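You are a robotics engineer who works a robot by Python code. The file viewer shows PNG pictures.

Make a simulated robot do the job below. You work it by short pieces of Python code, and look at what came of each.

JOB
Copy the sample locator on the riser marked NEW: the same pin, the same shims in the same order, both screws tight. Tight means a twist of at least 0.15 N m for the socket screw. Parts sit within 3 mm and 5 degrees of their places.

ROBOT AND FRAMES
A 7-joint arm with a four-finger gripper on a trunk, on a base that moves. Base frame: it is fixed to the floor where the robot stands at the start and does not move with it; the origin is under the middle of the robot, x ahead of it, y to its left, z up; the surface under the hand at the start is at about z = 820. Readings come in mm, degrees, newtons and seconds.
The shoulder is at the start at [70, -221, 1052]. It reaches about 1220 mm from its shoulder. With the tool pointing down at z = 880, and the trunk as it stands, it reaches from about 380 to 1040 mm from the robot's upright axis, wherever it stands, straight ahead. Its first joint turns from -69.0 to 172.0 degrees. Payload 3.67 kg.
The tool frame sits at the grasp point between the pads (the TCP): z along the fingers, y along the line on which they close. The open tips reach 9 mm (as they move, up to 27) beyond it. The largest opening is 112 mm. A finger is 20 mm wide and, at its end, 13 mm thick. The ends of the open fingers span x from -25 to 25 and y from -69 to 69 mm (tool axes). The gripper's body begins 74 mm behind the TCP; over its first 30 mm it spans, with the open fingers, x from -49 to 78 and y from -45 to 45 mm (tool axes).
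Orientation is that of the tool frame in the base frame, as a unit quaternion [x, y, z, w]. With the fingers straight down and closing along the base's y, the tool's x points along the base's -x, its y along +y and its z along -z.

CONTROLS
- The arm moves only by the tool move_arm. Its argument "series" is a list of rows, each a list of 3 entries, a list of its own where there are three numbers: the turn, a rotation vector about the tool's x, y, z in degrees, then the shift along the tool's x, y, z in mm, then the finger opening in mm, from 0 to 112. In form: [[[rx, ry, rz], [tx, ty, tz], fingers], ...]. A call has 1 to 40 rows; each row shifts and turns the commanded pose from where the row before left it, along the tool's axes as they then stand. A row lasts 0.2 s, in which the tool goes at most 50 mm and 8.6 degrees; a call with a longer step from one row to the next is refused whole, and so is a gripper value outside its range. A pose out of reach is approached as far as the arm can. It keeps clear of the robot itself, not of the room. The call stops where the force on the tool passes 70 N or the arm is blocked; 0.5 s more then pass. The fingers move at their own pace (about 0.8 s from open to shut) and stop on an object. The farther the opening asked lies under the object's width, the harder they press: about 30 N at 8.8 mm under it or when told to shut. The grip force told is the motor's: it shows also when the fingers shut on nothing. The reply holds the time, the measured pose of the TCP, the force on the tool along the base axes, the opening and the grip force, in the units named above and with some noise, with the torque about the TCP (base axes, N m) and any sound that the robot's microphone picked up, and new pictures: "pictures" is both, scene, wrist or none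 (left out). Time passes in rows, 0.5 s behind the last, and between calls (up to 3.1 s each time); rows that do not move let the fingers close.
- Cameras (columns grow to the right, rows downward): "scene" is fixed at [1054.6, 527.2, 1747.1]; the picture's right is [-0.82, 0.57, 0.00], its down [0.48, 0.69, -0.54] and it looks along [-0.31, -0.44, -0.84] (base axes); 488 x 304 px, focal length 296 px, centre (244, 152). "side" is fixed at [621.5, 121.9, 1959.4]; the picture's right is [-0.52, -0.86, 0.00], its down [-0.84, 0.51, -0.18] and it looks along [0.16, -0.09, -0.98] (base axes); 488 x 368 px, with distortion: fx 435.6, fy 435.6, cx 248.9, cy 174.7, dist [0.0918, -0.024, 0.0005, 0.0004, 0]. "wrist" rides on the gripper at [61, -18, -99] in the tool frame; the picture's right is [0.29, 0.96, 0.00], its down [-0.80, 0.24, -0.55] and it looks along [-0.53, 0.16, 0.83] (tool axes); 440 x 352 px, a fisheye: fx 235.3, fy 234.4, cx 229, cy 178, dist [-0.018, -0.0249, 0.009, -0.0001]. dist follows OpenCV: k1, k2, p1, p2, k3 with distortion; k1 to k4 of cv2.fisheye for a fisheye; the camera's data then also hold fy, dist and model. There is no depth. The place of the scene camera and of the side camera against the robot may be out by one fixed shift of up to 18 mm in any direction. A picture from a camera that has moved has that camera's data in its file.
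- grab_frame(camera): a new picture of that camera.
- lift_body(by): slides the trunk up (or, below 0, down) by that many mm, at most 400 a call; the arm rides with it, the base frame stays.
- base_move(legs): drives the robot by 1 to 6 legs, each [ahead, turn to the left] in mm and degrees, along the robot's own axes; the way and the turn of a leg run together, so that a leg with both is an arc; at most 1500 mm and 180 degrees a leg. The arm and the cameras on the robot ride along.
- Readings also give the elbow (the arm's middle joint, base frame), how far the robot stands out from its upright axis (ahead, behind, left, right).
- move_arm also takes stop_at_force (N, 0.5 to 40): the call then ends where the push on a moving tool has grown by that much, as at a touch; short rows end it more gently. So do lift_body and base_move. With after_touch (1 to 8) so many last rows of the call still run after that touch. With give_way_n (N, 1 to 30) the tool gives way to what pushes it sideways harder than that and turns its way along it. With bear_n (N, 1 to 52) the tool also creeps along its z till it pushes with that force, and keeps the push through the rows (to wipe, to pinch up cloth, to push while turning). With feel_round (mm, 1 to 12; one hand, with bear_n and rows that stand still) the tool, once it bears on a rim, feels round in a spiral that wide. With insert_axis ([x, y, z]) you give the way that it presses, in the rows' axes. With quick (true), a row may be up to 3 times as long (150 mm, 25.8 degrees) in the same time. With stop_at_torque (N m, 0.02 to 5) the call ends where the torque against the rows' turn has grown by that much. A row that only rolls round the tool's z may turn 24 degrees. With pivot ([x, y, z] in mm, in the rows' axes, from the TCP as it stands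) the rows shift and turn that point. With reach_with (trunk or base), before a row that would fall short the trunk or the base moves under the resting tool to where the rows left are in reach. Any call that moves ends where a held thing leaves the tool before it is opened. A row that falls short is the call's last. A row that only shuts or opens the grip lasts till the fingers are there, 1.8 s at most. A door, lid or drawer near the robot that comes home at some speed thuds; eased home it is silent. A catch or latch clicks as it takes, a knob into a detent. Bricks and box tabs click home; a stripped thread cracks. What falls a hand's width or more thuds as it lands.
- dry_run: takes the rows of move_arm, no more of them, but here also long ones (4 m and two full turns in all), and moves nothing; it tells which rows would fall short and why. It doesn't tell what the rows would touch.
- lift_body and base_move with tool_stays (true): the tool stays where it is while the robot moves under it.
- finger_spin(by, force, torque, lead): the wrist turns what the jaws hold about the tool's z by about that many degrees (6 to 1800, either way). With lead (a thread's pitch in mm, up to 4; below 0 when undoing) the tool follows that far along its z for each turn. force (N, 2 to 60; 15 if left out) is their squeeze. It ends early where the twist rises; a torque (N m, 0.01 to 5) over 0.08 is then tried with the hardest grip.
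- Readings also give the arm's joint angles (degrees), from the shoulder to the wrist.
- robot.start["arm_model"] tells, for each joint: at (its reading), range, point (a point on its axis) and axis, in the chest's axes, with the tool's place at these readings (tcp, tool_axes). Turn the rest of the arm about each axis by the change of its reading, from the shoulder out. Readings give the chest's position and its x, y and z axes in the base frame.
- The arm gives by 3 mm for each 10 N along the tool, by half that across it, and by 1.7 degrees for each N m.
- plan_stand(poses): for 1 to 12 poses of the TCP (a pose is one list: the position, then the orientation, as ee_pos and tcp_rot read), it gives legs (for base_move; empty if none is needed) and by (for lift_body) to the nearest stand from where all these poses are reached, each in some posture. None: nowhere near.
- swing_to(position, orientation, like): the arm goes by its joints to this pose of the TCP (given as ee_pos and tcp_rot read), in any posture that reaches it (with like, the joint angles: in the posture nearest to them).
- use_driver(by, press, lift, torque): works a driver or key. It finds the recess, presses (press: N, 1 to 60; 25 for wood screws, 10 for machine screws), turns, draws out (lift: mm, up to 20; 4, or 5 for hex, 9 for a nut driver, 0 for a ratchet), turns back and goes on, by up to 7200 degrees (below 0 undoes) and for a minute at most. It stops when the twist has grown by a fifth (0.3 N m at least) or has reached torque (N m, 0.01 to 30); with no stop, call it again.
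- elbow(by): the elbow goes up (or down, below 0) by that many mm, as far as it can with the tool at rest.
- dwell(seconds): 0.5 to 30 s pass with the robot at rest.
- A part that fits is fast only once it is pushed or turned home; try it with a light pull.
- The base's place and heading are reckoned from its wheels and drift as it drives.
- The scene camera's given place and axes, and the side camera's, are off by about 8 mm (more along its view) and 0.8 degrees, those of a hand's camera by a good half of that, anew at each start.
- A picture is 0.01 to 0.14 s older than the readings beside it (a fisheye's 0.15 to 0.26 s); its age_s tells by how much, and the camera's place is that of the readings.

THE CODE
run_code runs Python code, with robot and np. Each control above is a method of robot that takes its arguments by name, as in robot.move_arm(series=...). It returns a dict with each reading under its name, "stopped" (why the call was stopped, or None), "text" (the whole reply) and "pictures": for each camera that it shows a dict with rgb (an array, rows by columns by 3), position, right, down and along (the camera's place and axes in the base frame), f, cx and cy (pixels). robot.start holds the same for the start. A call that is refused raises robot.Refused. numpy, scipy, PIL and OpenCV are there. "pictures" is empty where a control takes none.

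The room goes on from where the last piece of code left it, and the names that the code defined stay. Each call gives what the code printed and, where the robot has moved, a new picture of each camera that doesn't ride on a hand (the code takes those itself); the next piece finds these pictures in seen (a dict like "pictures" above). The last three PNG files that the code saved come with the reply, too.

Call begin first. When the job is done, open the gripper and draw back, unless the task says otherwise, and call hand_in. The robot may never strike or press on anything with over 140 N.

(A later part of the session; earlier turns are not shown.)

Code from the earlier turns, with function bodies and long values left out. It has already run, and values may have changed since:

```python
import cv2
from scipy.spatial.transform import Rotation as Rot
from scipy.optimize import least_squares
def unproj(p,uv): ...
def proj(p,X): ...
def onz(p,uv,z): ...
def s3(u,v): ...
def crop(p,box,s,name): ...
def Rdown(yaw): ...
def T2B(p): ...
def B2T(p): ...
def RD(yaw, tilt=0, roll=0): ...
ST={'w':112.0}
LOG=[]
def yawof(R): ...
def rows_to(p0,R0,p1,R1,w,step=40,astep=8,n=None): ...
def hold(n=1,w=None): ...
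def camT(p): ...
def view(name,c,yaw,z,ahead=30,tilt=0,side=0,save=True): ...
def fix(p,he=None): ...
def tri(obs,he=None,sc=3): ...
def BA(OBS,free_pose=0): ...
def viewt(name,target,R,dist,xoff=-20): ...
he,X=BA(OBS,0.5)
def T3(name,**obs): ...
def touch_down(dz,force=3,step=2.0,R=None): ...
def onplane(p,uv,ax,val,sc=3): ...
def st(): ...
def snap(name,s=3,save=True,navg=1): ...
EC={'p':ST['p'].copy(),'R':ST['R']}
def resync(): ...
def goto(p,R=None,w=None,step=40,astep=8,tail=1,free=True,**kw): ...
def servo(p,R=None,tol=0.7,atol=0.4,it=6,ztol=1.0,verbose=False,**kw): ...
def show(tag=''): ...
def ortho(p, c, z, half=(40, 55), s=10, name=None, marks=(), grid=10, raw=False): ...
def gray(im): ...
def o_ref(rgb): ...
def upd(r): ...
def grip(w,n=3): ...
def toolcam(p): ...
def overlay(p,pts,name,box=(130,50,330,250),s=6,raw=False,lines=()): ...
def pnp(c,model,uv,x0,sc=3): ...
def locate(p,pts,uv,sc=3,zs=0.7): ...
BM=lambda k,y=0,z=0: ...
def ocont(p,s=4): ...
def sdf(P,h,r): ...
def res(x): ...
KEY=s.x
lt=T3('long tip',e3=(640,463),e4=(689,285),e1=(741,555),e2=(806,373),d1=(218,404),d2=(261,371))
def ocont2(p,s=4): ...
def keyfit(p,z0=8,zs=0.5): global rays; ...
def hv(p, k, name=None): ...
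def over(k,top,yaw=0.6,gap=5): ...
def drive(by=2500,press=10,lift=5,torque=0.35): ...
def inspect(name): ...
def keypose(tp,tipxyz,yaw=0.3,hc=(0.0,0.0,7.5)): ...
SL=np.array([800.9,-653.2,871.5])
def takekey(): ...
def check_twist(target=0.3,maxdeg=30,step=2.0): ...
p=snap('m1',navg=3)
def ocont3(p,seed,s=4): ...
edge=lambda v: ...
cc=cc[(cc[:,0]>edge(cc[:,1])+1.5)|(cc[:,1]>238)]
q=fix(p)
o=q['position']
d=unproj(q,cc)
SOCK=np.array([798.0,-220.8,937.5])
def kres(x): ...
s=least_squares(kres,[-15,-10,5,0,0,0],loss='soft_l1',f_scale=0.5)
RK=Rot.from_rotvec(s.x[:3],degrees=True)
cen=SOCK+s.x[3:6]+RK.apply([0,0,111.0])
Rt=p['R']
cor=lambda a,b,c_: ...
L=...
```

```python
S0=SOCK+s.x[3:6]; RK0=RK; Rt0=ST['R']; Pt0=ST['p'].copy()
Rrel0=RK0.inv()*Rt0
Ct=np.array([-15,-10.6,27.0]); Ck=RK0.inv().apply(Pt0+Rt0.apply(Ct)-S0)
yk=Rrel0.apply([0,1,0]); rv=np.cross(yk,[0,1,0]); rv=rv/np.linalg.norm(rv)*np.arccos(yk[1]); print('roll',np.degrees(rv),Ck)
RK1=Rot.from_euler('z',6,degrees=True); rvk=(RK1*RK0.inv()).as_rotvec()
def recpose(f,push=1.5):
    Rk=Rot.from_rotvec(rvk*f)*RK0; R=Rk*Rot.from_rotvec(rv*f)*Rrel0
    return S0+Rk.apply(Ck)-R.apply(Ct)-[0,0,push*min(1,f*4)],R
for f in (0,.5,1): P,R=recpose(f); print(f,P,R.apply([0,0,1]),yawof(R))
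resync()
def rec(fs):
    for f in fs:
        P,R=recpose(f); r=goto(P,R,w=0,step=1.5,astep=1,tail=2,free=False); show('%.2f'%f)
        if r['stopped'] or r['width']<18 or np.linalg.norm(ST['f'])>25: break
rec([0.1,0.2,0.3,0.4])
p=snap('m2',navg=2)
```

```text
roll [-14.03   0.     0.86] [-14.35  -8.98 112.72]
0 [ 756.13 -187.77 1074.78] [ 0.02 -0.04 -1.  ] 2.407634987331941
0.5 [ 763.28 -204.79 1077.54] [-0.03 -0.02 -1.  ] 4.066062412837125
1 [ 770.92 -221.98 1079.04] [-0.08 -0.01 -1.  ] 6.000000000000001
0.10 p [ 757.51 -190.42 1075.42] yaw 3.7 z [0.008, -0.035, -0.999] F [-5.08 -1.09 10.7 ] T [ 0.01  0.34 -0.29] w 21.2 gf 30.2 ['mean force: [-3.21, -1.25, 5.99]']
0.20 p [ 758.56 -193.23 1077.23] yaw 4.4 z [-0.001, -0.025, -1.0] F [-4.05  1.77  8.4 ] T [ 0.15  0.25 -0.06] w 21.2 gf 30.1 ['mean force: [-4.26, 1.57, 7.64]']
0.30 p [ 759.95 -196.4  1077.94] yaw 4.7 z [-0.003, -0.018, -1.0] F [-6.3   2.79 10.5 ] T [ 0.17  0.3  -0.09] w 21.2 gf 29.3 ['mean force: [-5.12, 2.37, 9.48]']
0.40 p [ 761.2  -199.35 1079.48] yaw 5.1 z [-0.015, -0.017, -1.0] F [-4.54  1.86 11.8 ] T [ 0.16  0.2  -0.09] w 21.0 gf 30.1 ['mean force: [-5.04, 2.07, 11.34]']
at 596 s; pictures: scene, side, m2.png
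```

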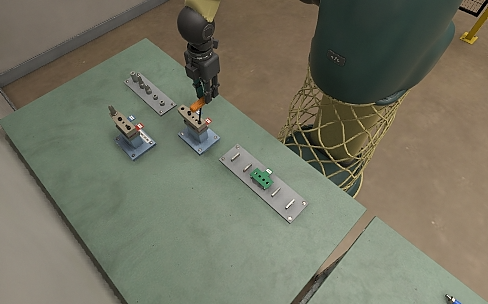

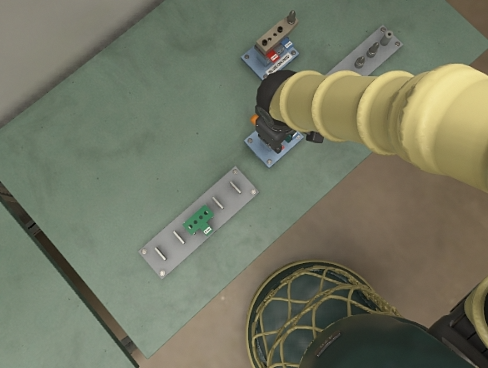

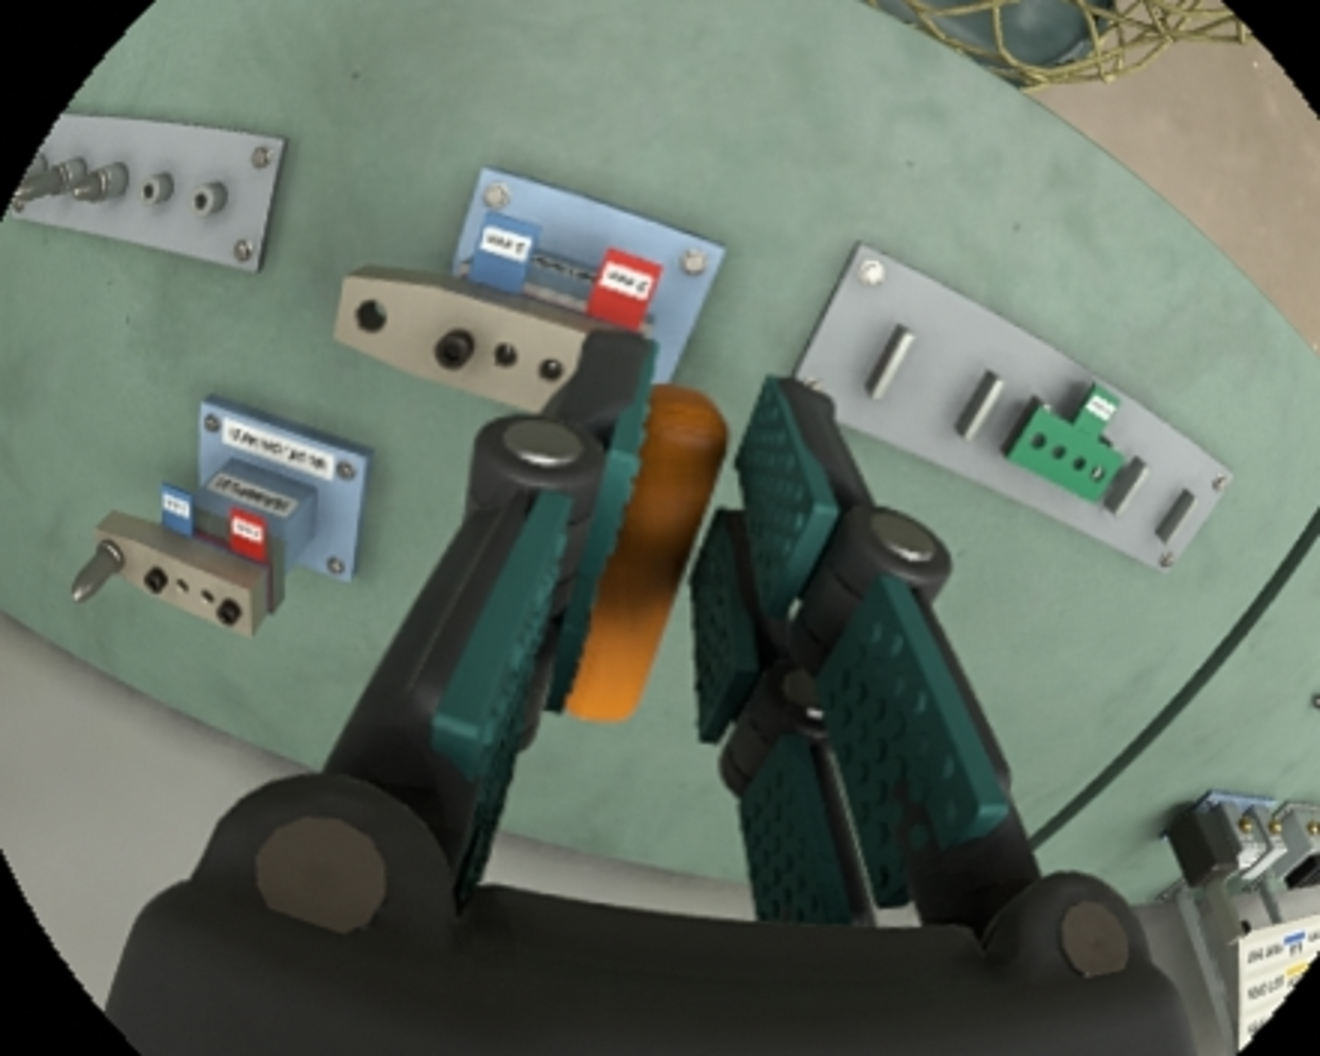

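```python
rec([0.5,0.6,0.7,0.8,0.9,1.0])
p=snap('m3',navg=2)
r=robot.grab_frame(camera='scene'); crop(r['pictures']['scene'],(160,70,250,160),11,'a.png')
```

```text
0.50 p [ 761.79 -203.89 1080.23] yaw 5.6 z [-0.023, -0.016, -1.0] F [-3.81  1.93 11.9 ] T [ 0.25  0.21 -0.04] w 21.0 gf 30.1 ['mean force: [-5.54, 2.62, 11.78]']
0.60 p [ 764.81 -206.49 1080.55] yaw 6.1 z [-0.037, -0.012, -0.999] F [-4.18  3.22 10.6 ] T [0.29 0.29 0.  ] w 20.4 gf 29.7 ['mean force: [-5.3, 2.2, 11.91]']
0.70 p [ 766.12 -210.3  1081.46] yaw 6.4 z [-0.046, -0.003, -0.999] F [-4.46  1.74 11.4 ] T [ 0.25  0.26 -0.07] w 20.4 gf 29.7 ['mean force: [-4.63, 1.41, 11.16]']
0.80 p [ 767.88 -214.04 1081.75] yaw 6.8 z [-0.055, 0.002, -0.998] F [-4.91  2.03 13.8 ] T [0.3  0.31 0.01] w 20.4 gf 29.8 ['mean force: [-5.24, 1.6, 13.6]']
0.90 p [ 769.8  -217.12 1081.23] yaw 7.4 z [-0.067, -0.001, -0.998] F [-6.31  2.19 13.7 ] T [ 0.35  0.34 -0.03] w 20.4 gf 29.7 ['mean force: [-5.78, 1.52, 13.8]']
1.00 p [ 770.83 -221.61 1083.57] yaw 7.6 z [-0.075, 0.003, -0.997] F [-4.58  3.29 15.1 ] T [0.39 0.26 0.02] w 19.9 gf 29.7 ['mean force: [-5.17, 0.93, 13.74]']
at 602 s; pictures: scene, side, m3.png, a.png
```

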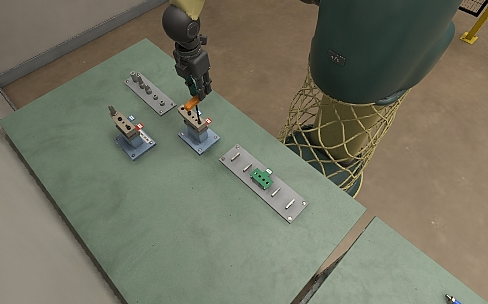

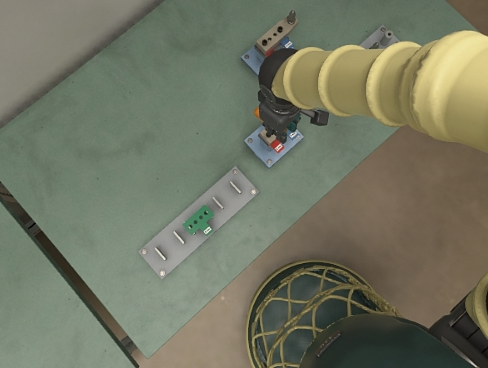

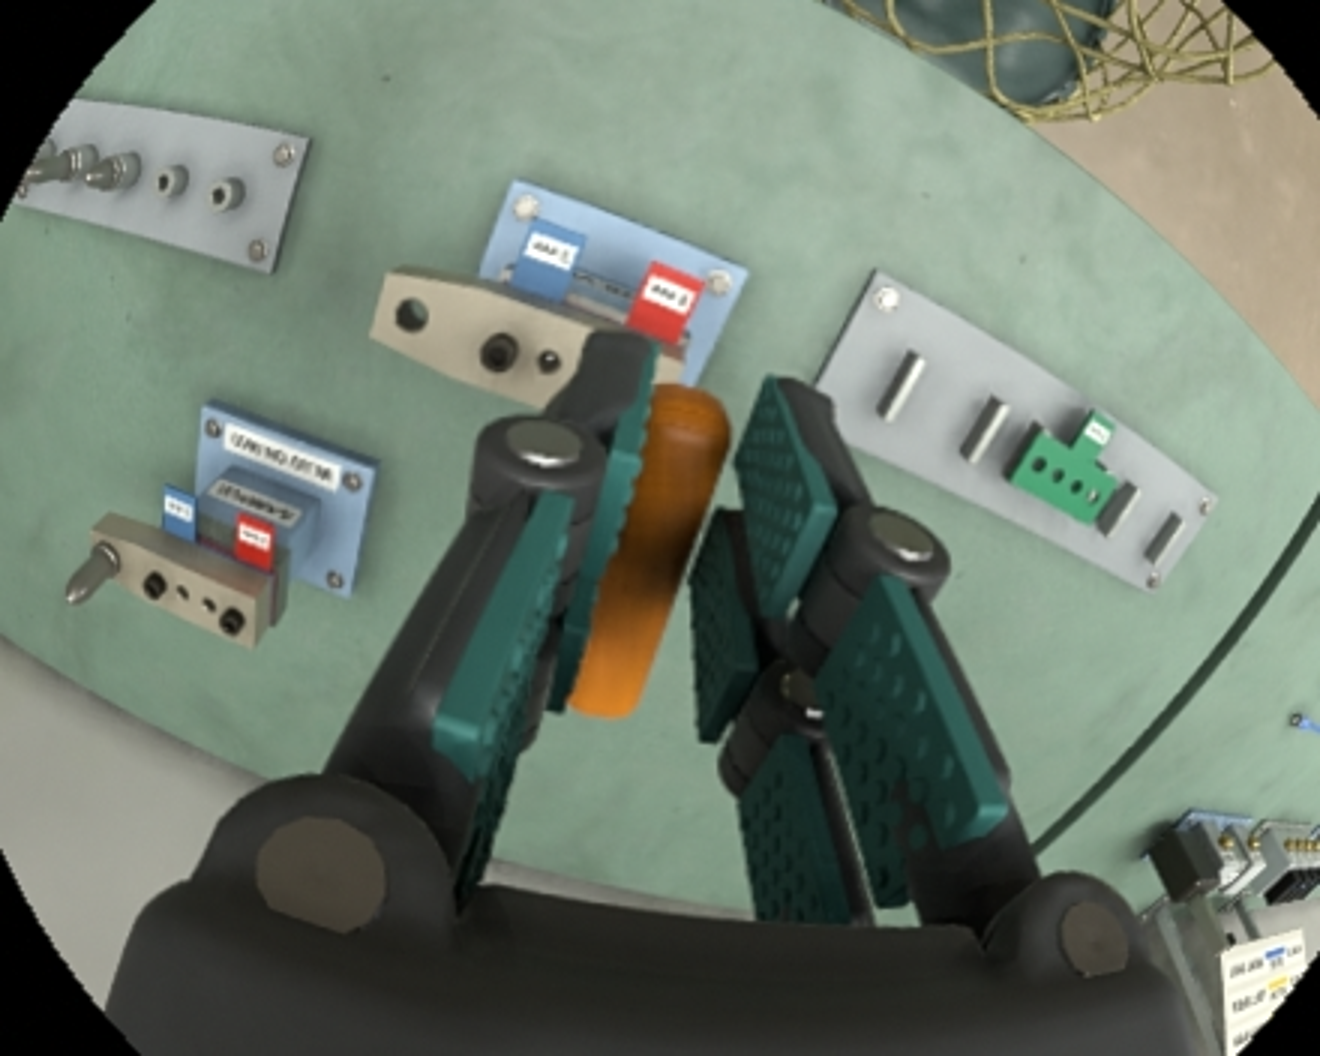

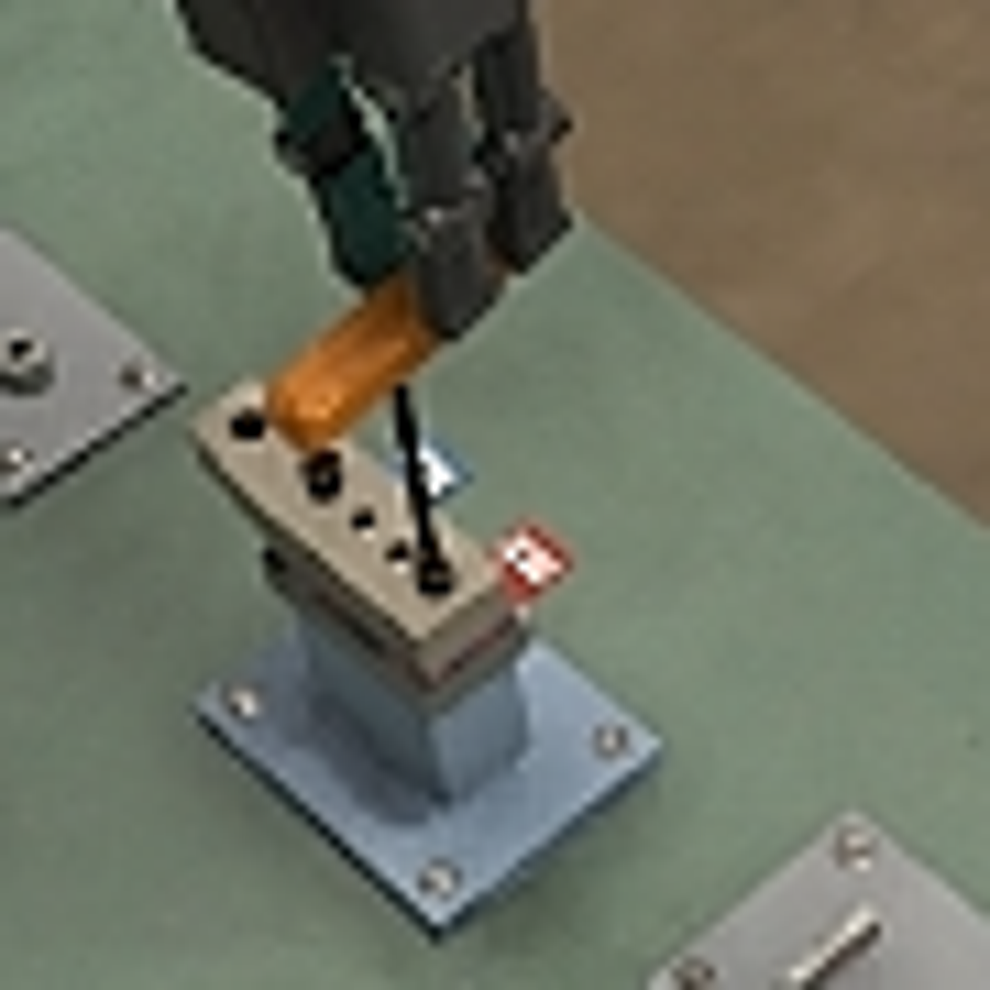

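```python
def fitkey_world(p,seed,x0,edge=None,tipw=1.0):
    global o,d
    cc=ocont3(p,seed)
    if edge is not None: cc=cc[(cc[:,0]>edge(cc[:,1])+1.5)|(cc[:,1]>237)]
    q=fix(p); o=q['position']; d=unproj(q,cc)
    s=least_squares(kres,x0,loss='soft_l1',f_scale=0.5)
    RK=Rot.from_rotvec(s.x[:3],degrees=True); cen=SOCK+s.x[3:6]+RK.apply([0,0,111.0]); Rt=p['R']
    print(s.x,'res',s.fun[:-3].std(),'centre',cen,'in tool',Rt.inv().apply(cen-p['tcp']),'shaft',Rt.inv().apply(RK.apply([0,0,-1])))
    return cen,RK
fitkey_world(p,(205,228),[0,0,6,0,0,0],edge)
goto(EC['p']+[-0.8,0.2,2.6],tail=3,step=1,free=False); show()
p=snap('m4',navg=3,save=False); fitkey_world(p,(205,228),[0,0,6,0,0,0],edge)
```

```text
[-0.9  -0.12  7.98  0.05  0.03  0.46] res 0.8047779884103143 centre [ 797.7  -219.05 1048.95] in tool [-29.41  -0.92  32.71] shaft [-0.07 -0.03  1.  ]
 p [ 771.03 -222.14 1083.65] yaw 7.7 z [-0.075, 0.002, -0.997] F [-3.79  1.52  8.  ] T [0.23 0.3  0.  ] w 19.9 gf 29.6 ['mean force: [-3.75, 0.41, 7.99]']
[-0.66 -0.06  8.04  0.07  0.05  0.32] res 0.9506929108033682 centre [ 797.87 -219.48 1048.82] in tool [-29.42  -0.85  32.89] shaft [-0.07 -0.02  1.  ]
at 604 s; pictures: scene, side
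```

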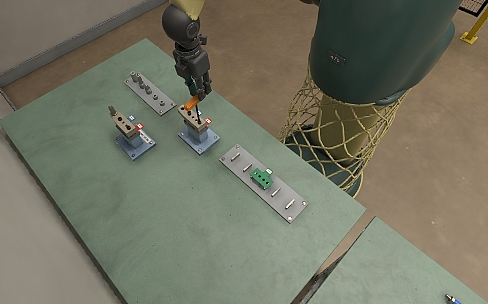

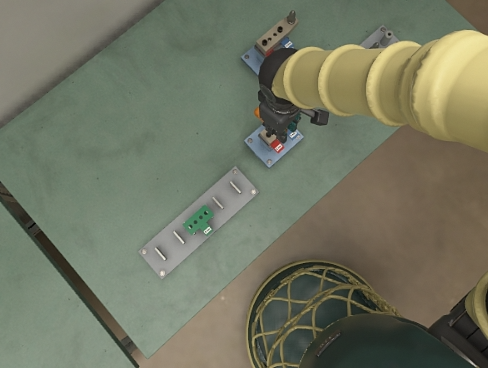

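```python
goto(EC['p']+[-0.4,0,1.0],tail=2,step=1,free=False); show()
ST['w']=24.5
r=upd(robot.move_arm(series=hold(1)+rows_to(EC['p'],EC['R'],EC['p']+[2,0.8,-18],EC['R'],24.5,step=3)+hold(2),stop_at_force=12)); show(); resync()
p=snap('m5',navg=3)
r=robot.grab_frame(camera='scene'); crop(r['pictures']['scene'],(160,70,250,160),11,'a.png')
```

```text
p [ 770.68 -222.05 1083.6 ] yaw 7.7 z [-0.072, 0.001, -0.997] F [-1.77  1.45  5.3 ] T [0.17 0.13 0.03] w 19.9 gf 29.7 ['mean force: [-2.38, 0.65, 5.97]']
 p [ 774.04 -219.47 1062.71] yaw 7.7 z [-0.068, -0.002, -0.998] F [-0.25 -0.26  0.2 ] T [-0.   -0.01  0.  ] w 24.5 gf 0.1 ['mean force: [-0.11, -0.2, 0.07]']
at 608 s; pictures: scene, side, m5.png, a.png
```

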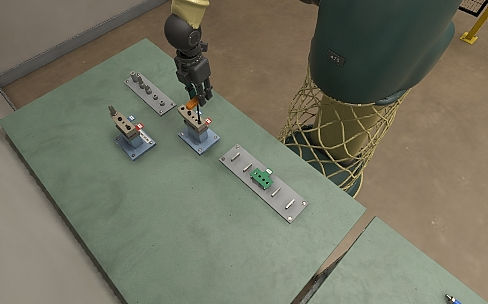

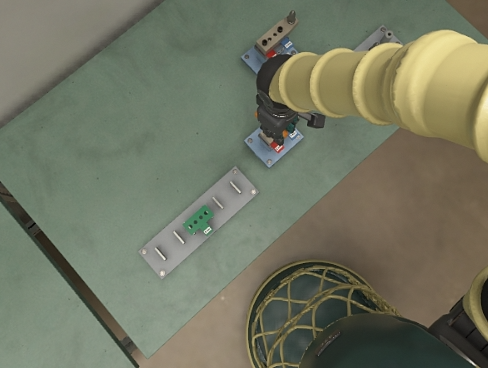

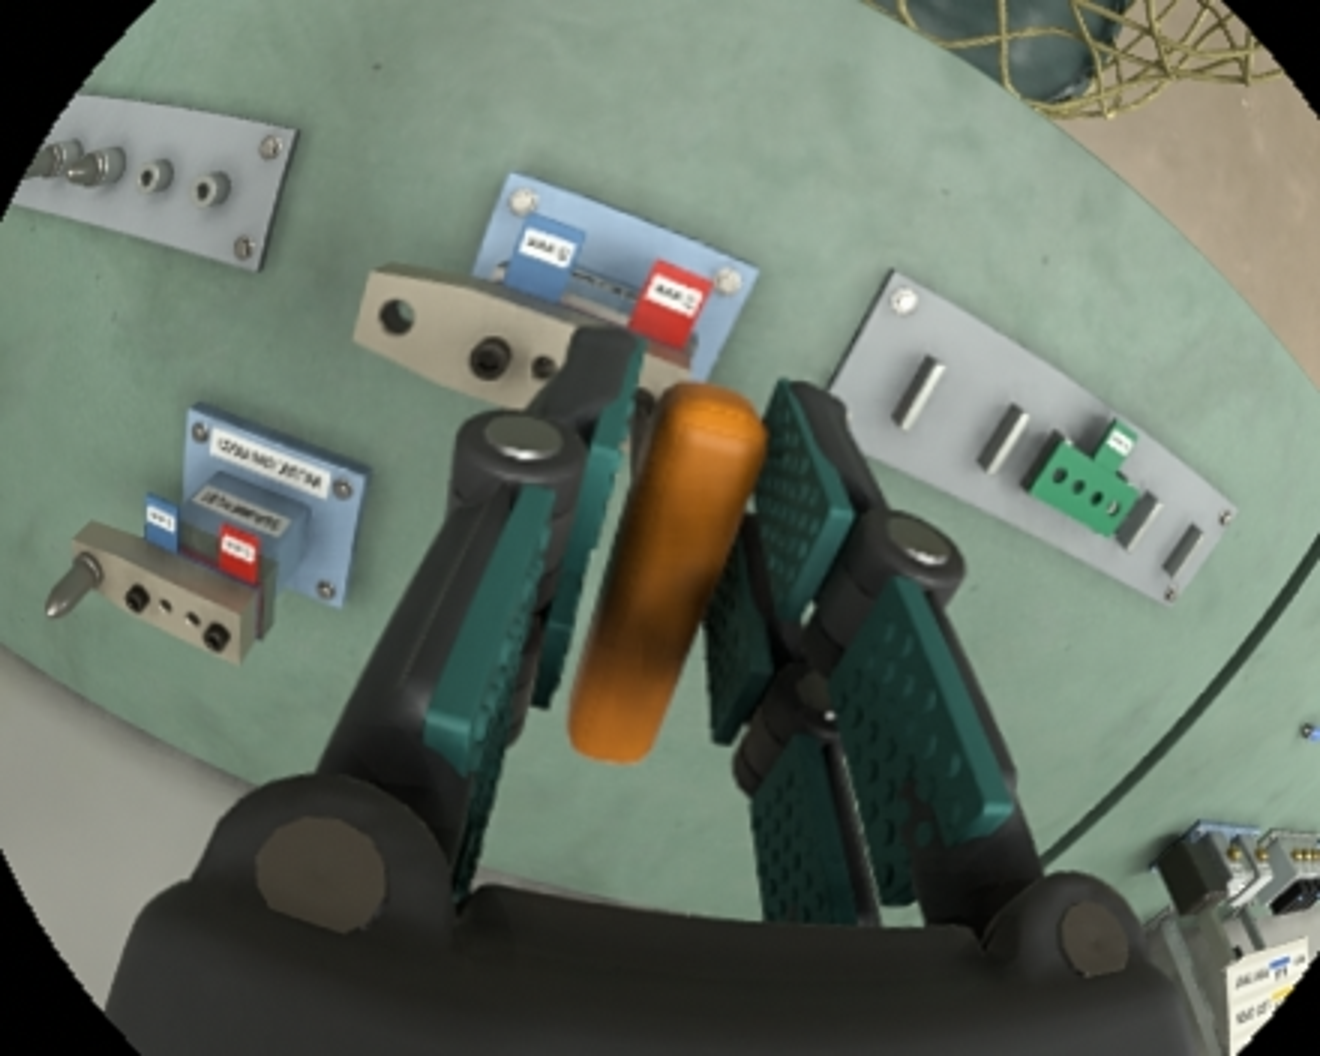

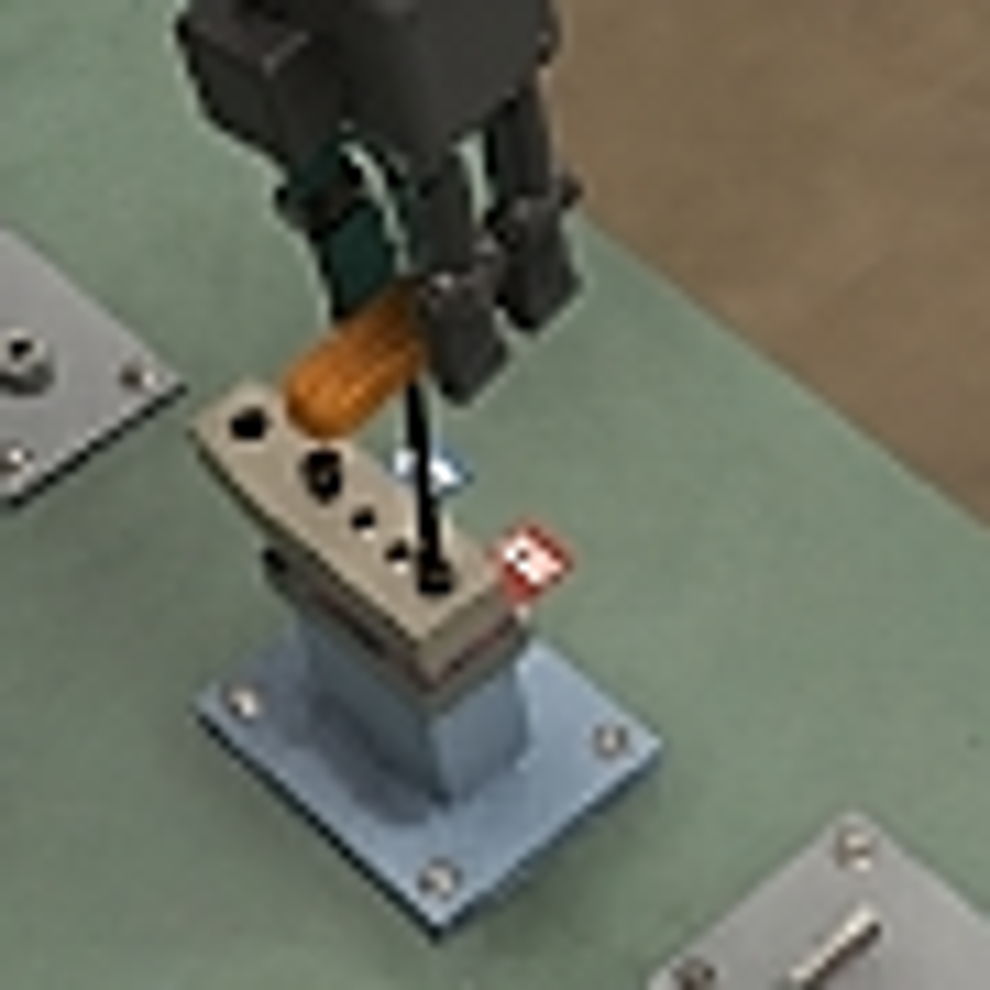

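```python
cen,RK=fitkey_world(p,(225,170),[0,0,8,0,0,0])
def keygrip_pose(cen,RK):
    R=RK*Rot.from_quat([0,1,0,0]); return cen-R.apply([0,0,7.8]),R
P,R=keygrip_pose(cen,RK); print(P,R.apply([0,0,1]),yawof(R),p['tcp']-ST['p'])
goto(P,R,step=3,astep=1,tail=3,stop_at_force=4); show()
p=snap('m6',navg=3); cen,RK=fitkey_world(p,(225,170),[0,0,8,0,0,0])
```

```text
[-0.9  -2.46  6.99  0.16  3.88 -0.92] res 0.432143447853861 centre [ 793.3  -215.48 1047.47] in tool [-20.89   1.91  14.08] shaft [-0.11 -0.03  0.99]
[ 792.96 -215.38 1055.26] [ 0.04 -0.01 -1.  ] 6.969554235217701 [-0.16 -0.73  0.21]
 p [ 791.55 -215.83 1055.3 ] yaw 7.2 z [0.042, -0.016, -0.999] F [-0.26  0.25  0.7 ] T [-0.02  0.   -0.02] w 24.5 gf 0.1 ['mean force: [0.08, 0.02, 0.24]']
[-3.82 -3.69  6.87 -0.68  0.14  0.39] res 0.6584466797767787 centre [ 789.76 -213.72 1048.42] in tool [1.59 2.57 7.38] shaft [-0.02 -0.05  1.  ]
at 610 s; pictures: scene, side, m6.png
```

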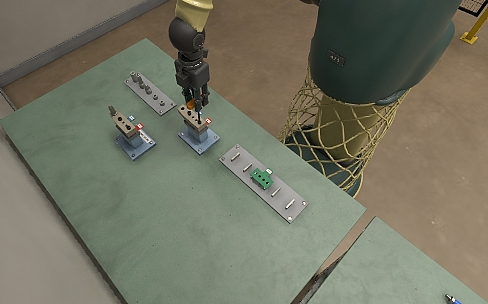

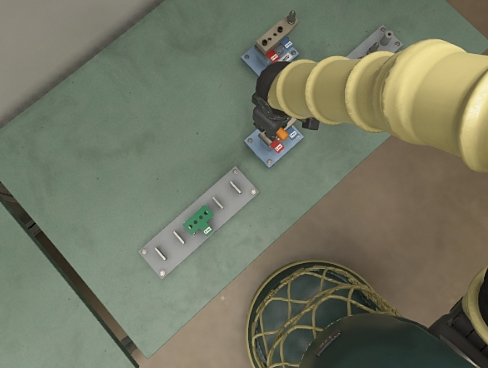

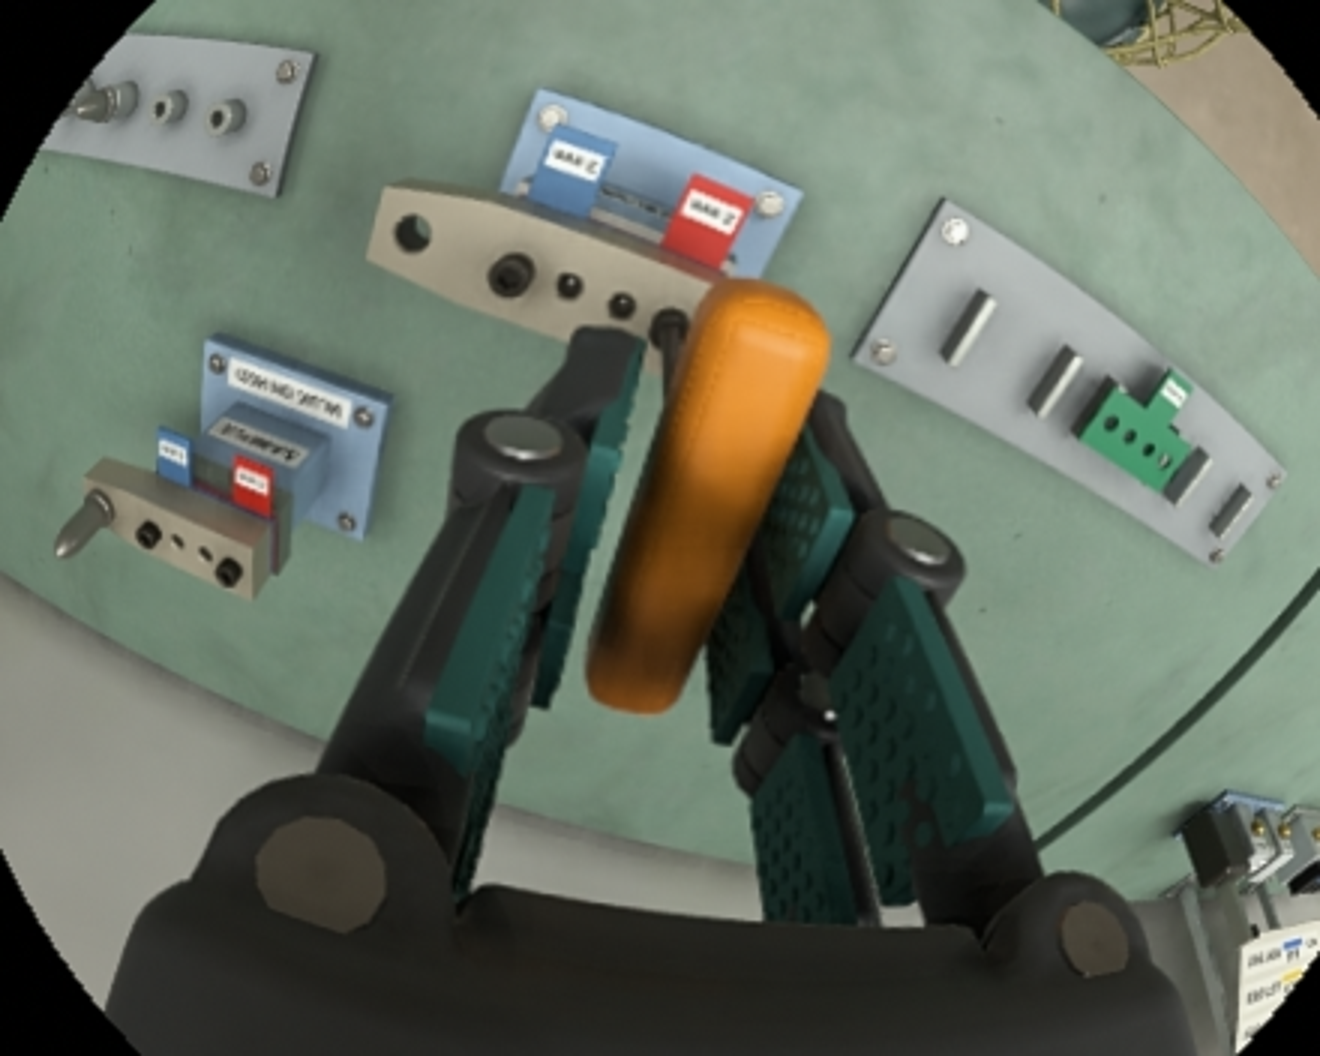

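```python
sk=onplane(toolcam(p),[(669,329)],2,113.5)[0]; print('socket mouth in tool',sk)
hc=np.array([1.6,0.8,7.4]); a=sk-hc; a/=np.linalg.norm(a); rv=np.cross([0,0,1],a)
Rn=EC['R']*Rot.from_rotvec(rv); Pn=EC['p']+EC['R'].apply(hc)-Rn.apply([0,0,7.4])
goto(Pn,Rn,step=2,astep=1,tail=1,free=False); grip(0,5); show()
tipw=EC['p']+EC['R'].apply([0,0,118.4]); print(tipw)
R=RD(8); goto(np.array([798.0,-220.8,tipw[2]])-R.apply([0,0,118.4]),R,step=1.5,astep=0.8,tail=3,free=False); show()
p=snap('m7',navg=3)
```

```text
socket mouth in tool [  0.56  -3.25 113.5 ]
 p [ 789.69 -215.14 1053.99] yaw 6.9 z [0.056, -0.054, -0.997] F [-0.28  0.66 -0.4 ] T [ 0.01 -0.   -0.01] w 20.0 gf 29.6 ['mean force: [-0.17, 0.2, 0.03]']
[ 797.58 -220.62  937.12]
 p [ 796.89 -221.22 1054.4 ] yaw 7.7 z [-0.001, -0.004, -1.0] F [-0.77  0.24 -0.5 ] T [ 0.05  0.13 -0.03] w 19.6 gf 29.4 ['mean force: [-1.32, -0.09, -0.46]']
at 614 s; pictures: scene, side, m7.png
```

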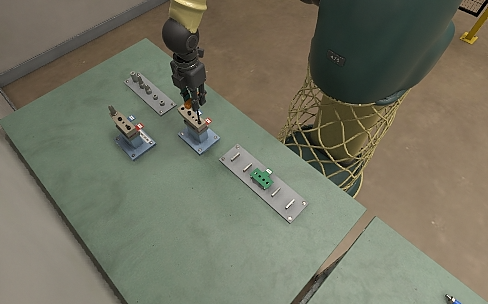

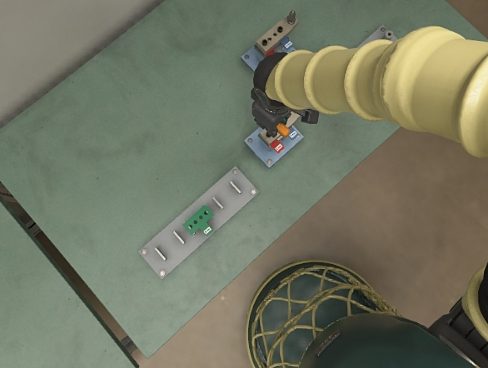

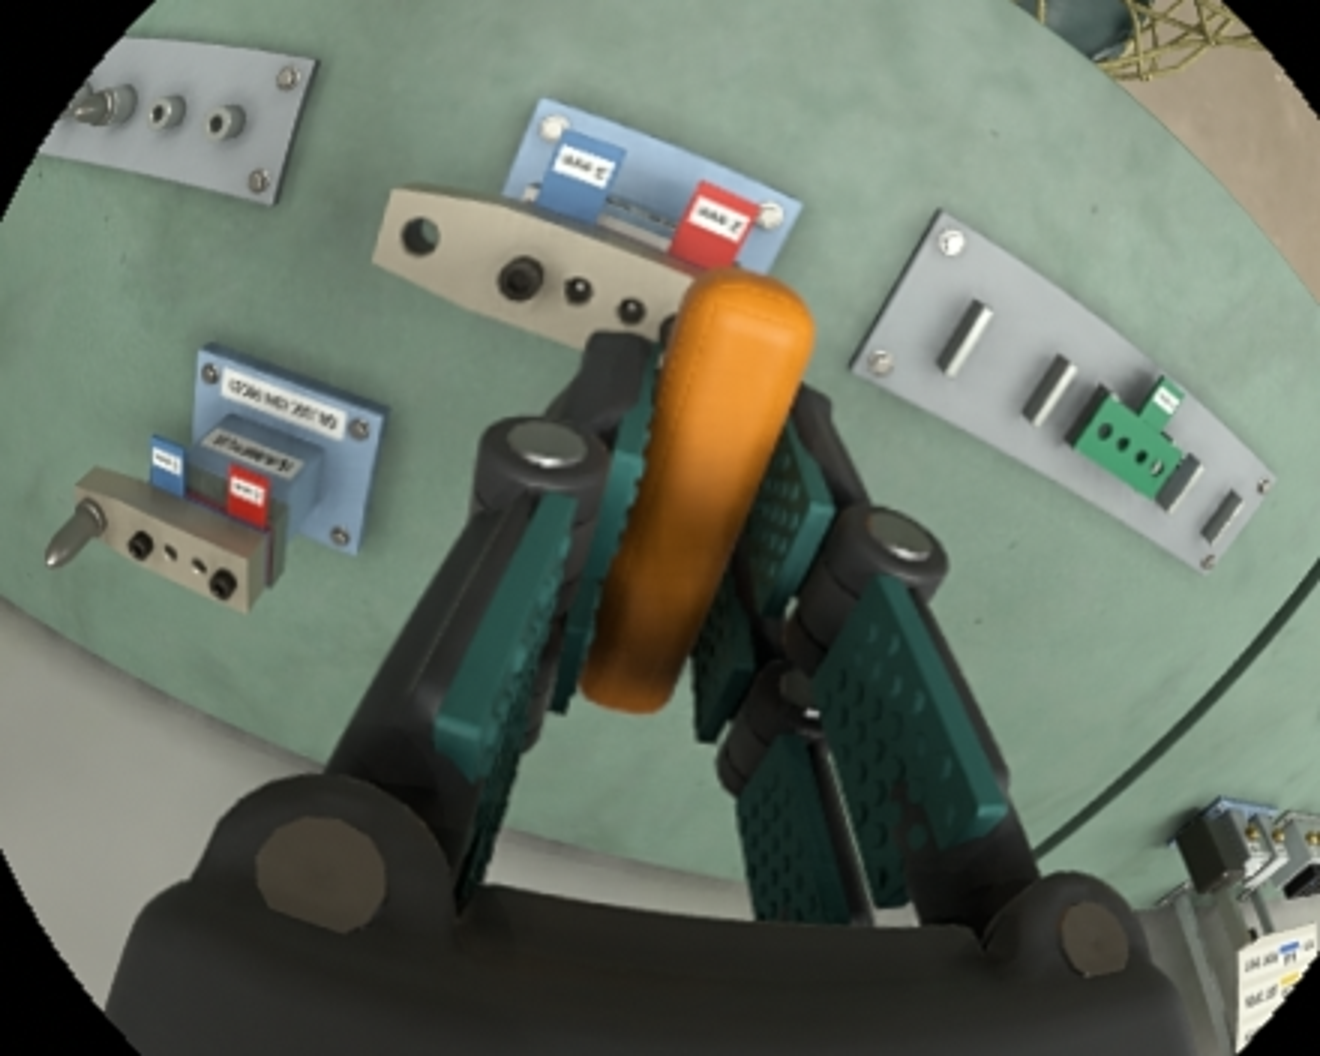

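```python
upd(robot.move_arm(series=[[[0,0,0],[0,0,1.0],0]]+hold(2,0))); show()
tot=check_twist(target=0.28,maxdeg=16)
```

```text
p [ 797.21 -221.62 1053.97] yaw 7.7 z [-0.003, -0.007, -1.0] F [-2.19 -0.31  2.9 ] T [0.01 0.22 0.  ] w 19.6 gf 30.1 ['mean force: [-1.64, -1.33, 2.3]']
2 yaw 5.8 Tz [ 0.01 -0.02  0.03] F [-0.84 -0.15  2.6 ] w 19.6 []
4 yaw 4.0 Tz [ 0.04  0.   -0.03] F [-0.08  1.23  0.9 ] w 19.6 []
6 yaw 2.0 Tz [ 0.04 -0.01 -0.01] F [-1.18  1.34 -0.2 ] w 19.6 []
8 yaw 0.0 Tz [0.   0.03 0.  ] F [-0.25  0.86  0.9 ] w 19.6 []
10 yaw -1.7 Tz [0.17 0.13 0.13] F [0.78 1.48 0.4 ] w 19.6 []
12 yaw -3.6 Tz [0.32 0.2  0.25] F [-0.33  2.6   0.8 ] w 19.6 []
14 yaw -5.4 Tz [0.43 0.34 0.37] F [ 0.18  2.61 -0.3 ] w 19.6 []
at 627 s; pictures: scene, side
```

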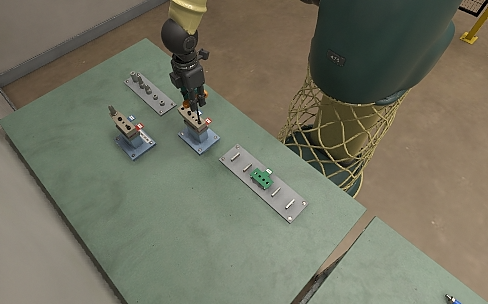

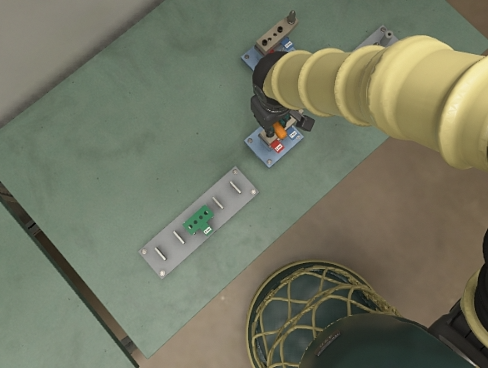

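```python
def unkey(back=7):
    upd(robot.move_arm(series=[[[0,0,-back/3],[0,0,0],0]]*3+hold(3,0))); show('back')
    z0=ST['p'][2]
    for i in range(8):
        r=upd(robot.move_arm(series=[[[0,0,0],[0,0,-1.5],0]]+hold(1,0))); 
        print('  lift',round(ST['p'][2]-z0,1),ST['f'],ST['tq'],r['width'])
        if ST['f'][2]<-8 or r['stopped']: print('STUCK'); resync(); return False
    resync(); return ST['p'][2]-z0>8
ok=unkey(); print(ok)
p=snap('m8',navg=2)
```

```text
back p [ 795.75 -221.21 1054.65] yaw 0.8 z [-0.001, -0.002, -1.0] F [-1.2   0.12  0.5 ] T [0.12 0.12 0.03] w 19.5 gf 30.0 ['mean force: [-1.11, 0.37, 0.77]']
  lift 0.8 [-0.31  1.07  0.8 ] [ 0.16  0.11 -0.03] 19.5
  lift 2.2 [-0.12  1.55 -1.4 ] [0.2  0.09 0.  ] 19.5
  lift 3.4 [-0.38  0.17 -0.3 ] [0.09 0.04 0.  ] 19.5
  lift 6.6 [ 0.16 -0.23 -0.3 ] [ 0.    0.01 -0.01] 19.5
  lift 8.0 [ 0.75 -0.34 -0.4 ] [ 0.01 -0.02 -0.01] 19.5
  lift 8.8 [-0.32  0.47 -0.7 ] [ 0.03 -0.04 -0.02] 19.5
  lift 10.4 [ 0.03 -0.41 -1.2 ] [ 0.    0.   -0.03] 19.5
  lift 12.0 [-1.41 -0.45 -0.4 ] [ 0.01 -0.01  0.01] 19.5
True
at 633 s; pictures: scene, side, m8.png
```

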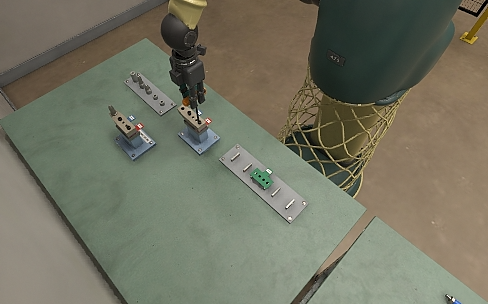

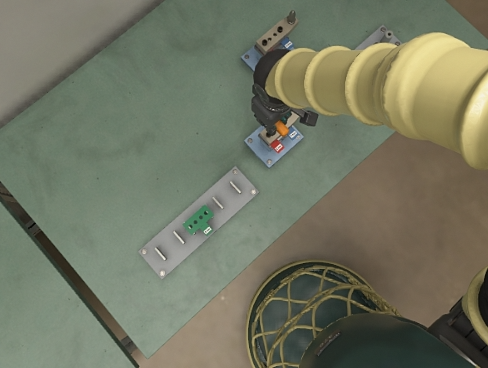

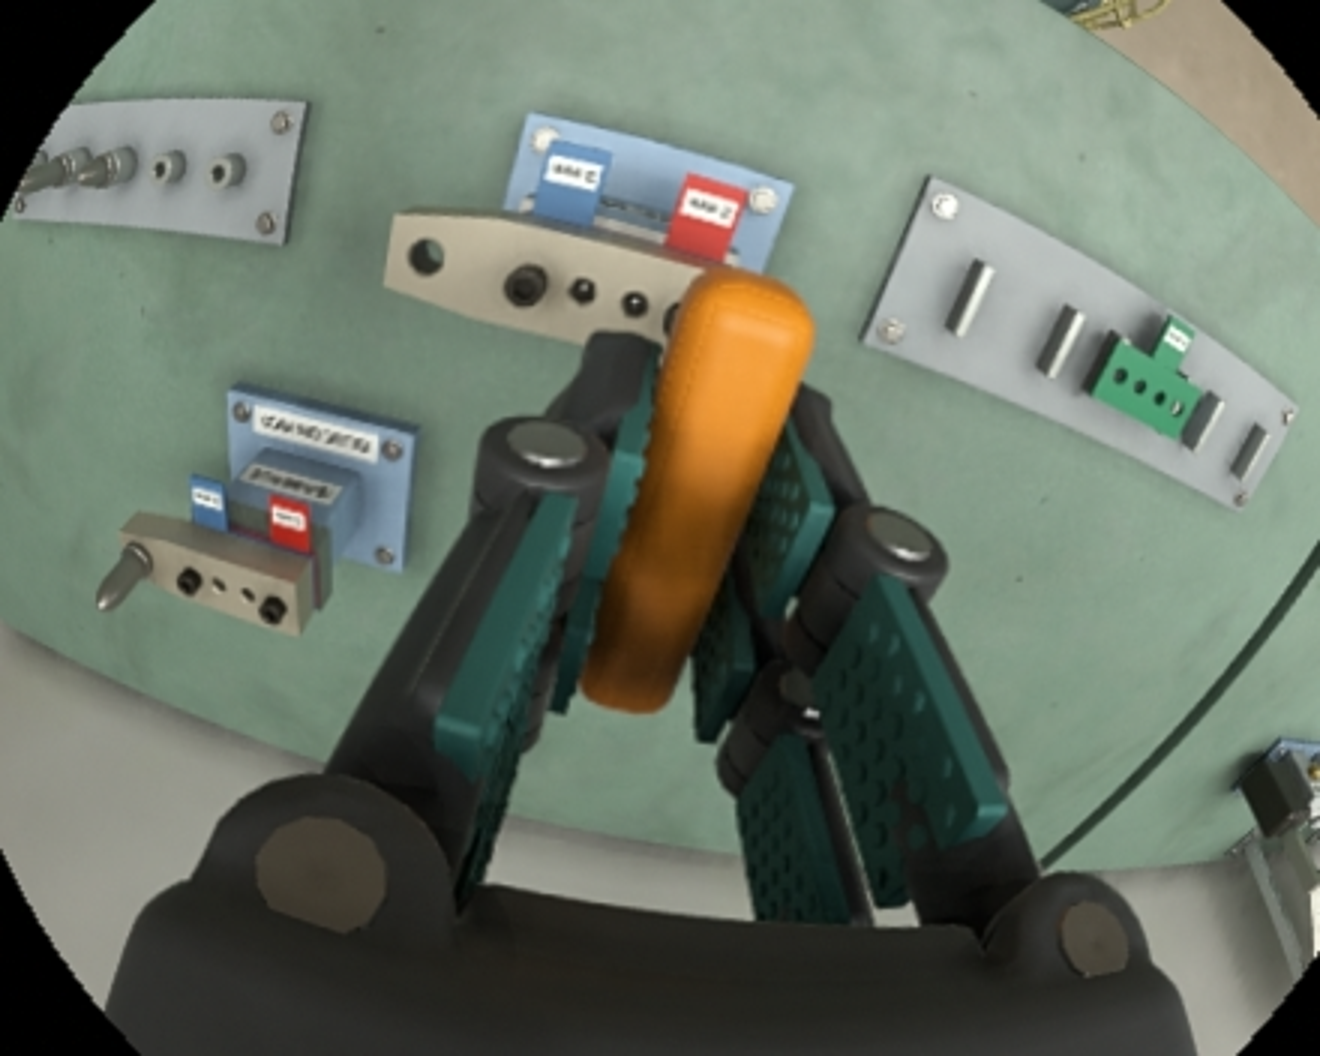

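```python
def go(*a,**k):
    r=goto(*a,**k)
    if r['stopped'] or 'short' in r['text']: show('ABORT'); raise RuntimeError('move stopped')
    return r
def inspect(name):
    go(np.r_[EC['p'][:2],1085],EC['R'],step=4,stop_at_force=5,tail=2,free=False)
    assert ST['p'][2]>1082 and np.linalg.norm(ST['f'])<3
    go([705,-135,1085],RD(0.6),step=15); go([705,-135,985],step=15,tail=3,stop_at_force=4)
    p=snap(name,navg=4,save=False); hv(p,0,'a.png'); crop(p,(205,85,250,130),20,'b.png'); return p
p=inspect('m9'); keyfit(p,7.5,50)
```

```text
key in tool [ 2.69  0.39  6.01 -0.01 -1.25] -0.2842562763586899 0.7234554046840974
at 641 s; pictures: scene, side, a.png, b.png
```

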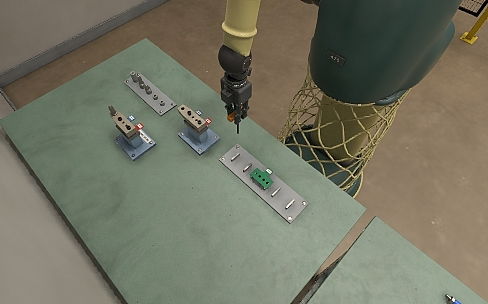

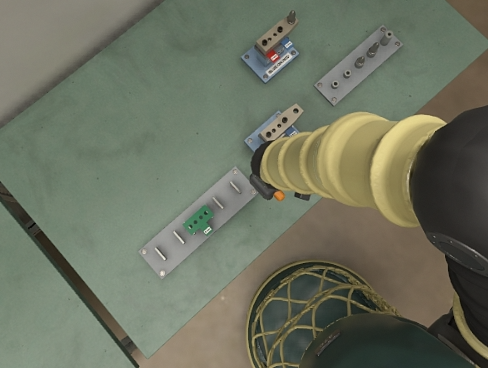

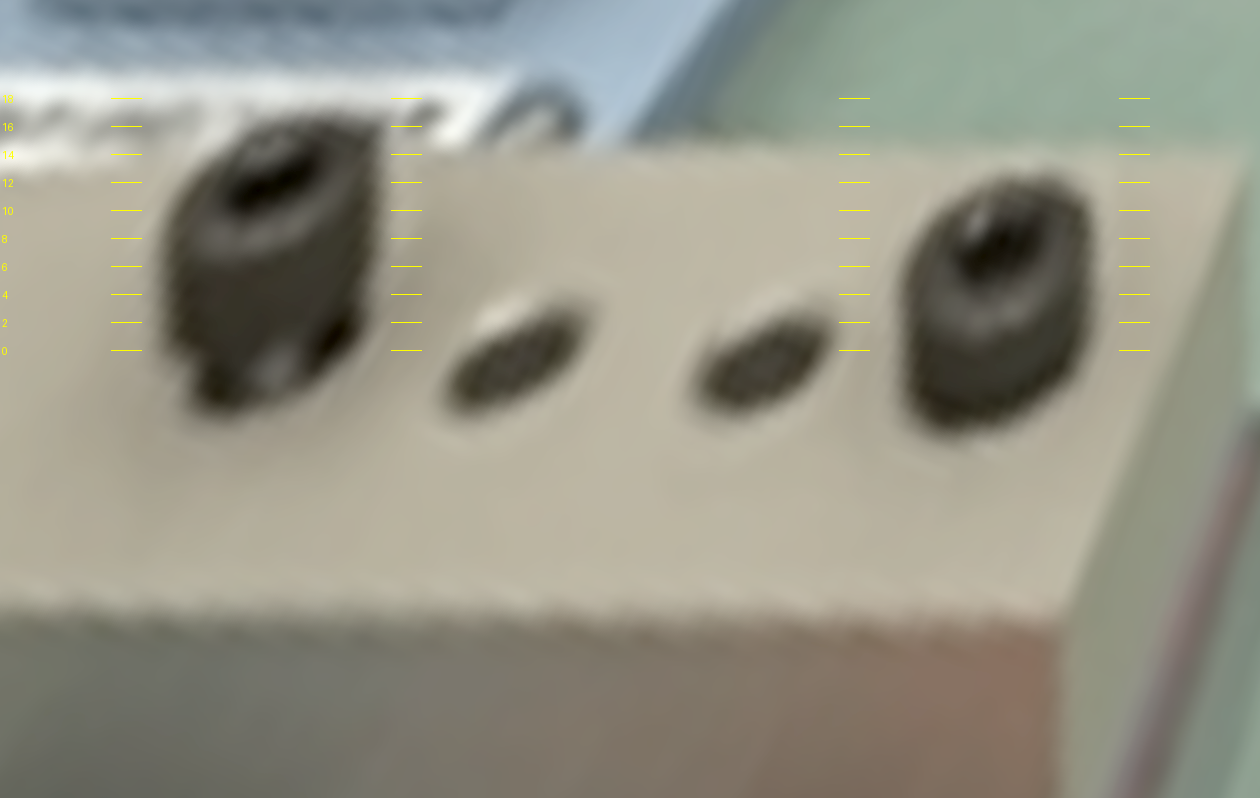

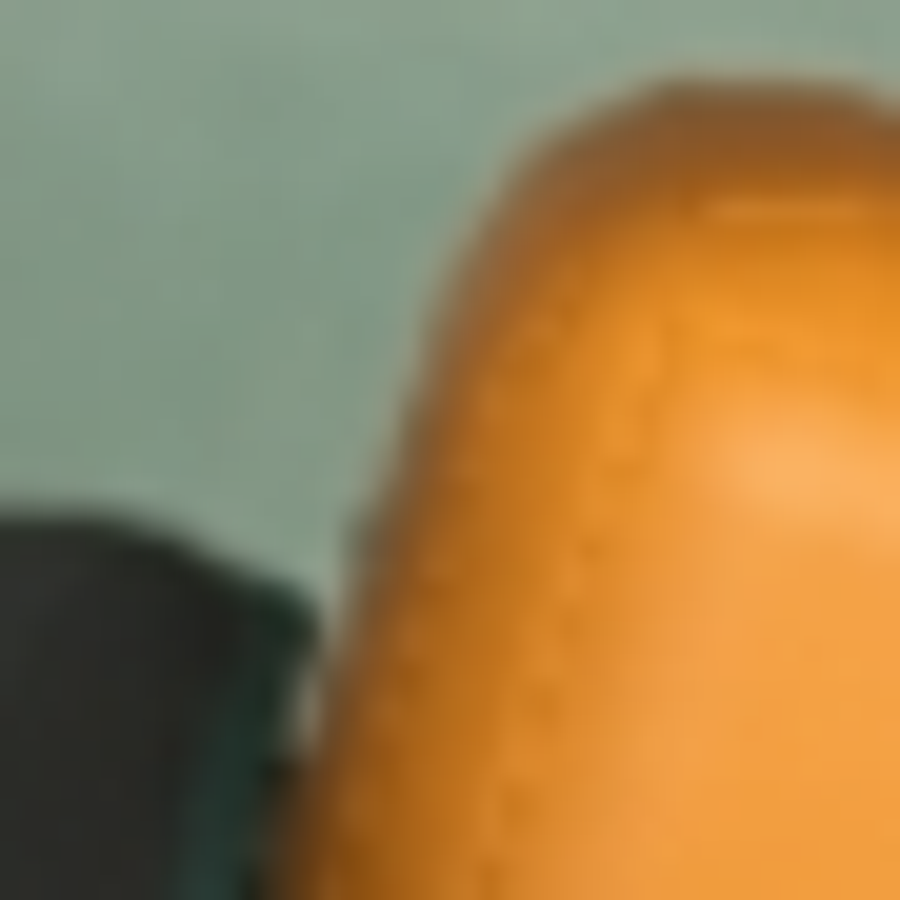

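```python
tp=onplane(toolcam(p),[(225.1,112.3)],2,117.3,sc=1)[0]; print(tp)
def tosleeve(tp,hc):
    P,R=keypose(tp,SL+[0,0,6],hc=hc); print(P)
    go(np.r_[EC['p'][:2],1090],step=20); go([P[0],P[1],1090],R,step=30); go(P+[0,0,12],R,step=15); go(P,R,step=3,stop_at_force=3); servo(P,R); show()
    p=snap('sl',navg=4,save=False); crop(p,(205,85,250,130),20,'b.png')
    overlay(p,[SL,SL+[0,0,6],lt,X['ra'],X['rd']],'a.png',box=(170,40,390,180),s=6); return p
p=tosleeve(tp,np.array([1.8,0,6.5]))
```

```text
[ -2.82   0.03 117.3 ]
[ 802.97 -653.19  994.82]
 p [ 803.01 -652.74  995.11] yaw 0.4 z [-0.045, -0.002, -0.999] F [-0.44  0.9  -0.3 ] T [ 0.01  0.01 -0.01] w 19.5 gf 29.8 ['mean force: [0.18, 0.09, -0.66]']
at 654 s; pictures: scene, side, b.png, a.png
```

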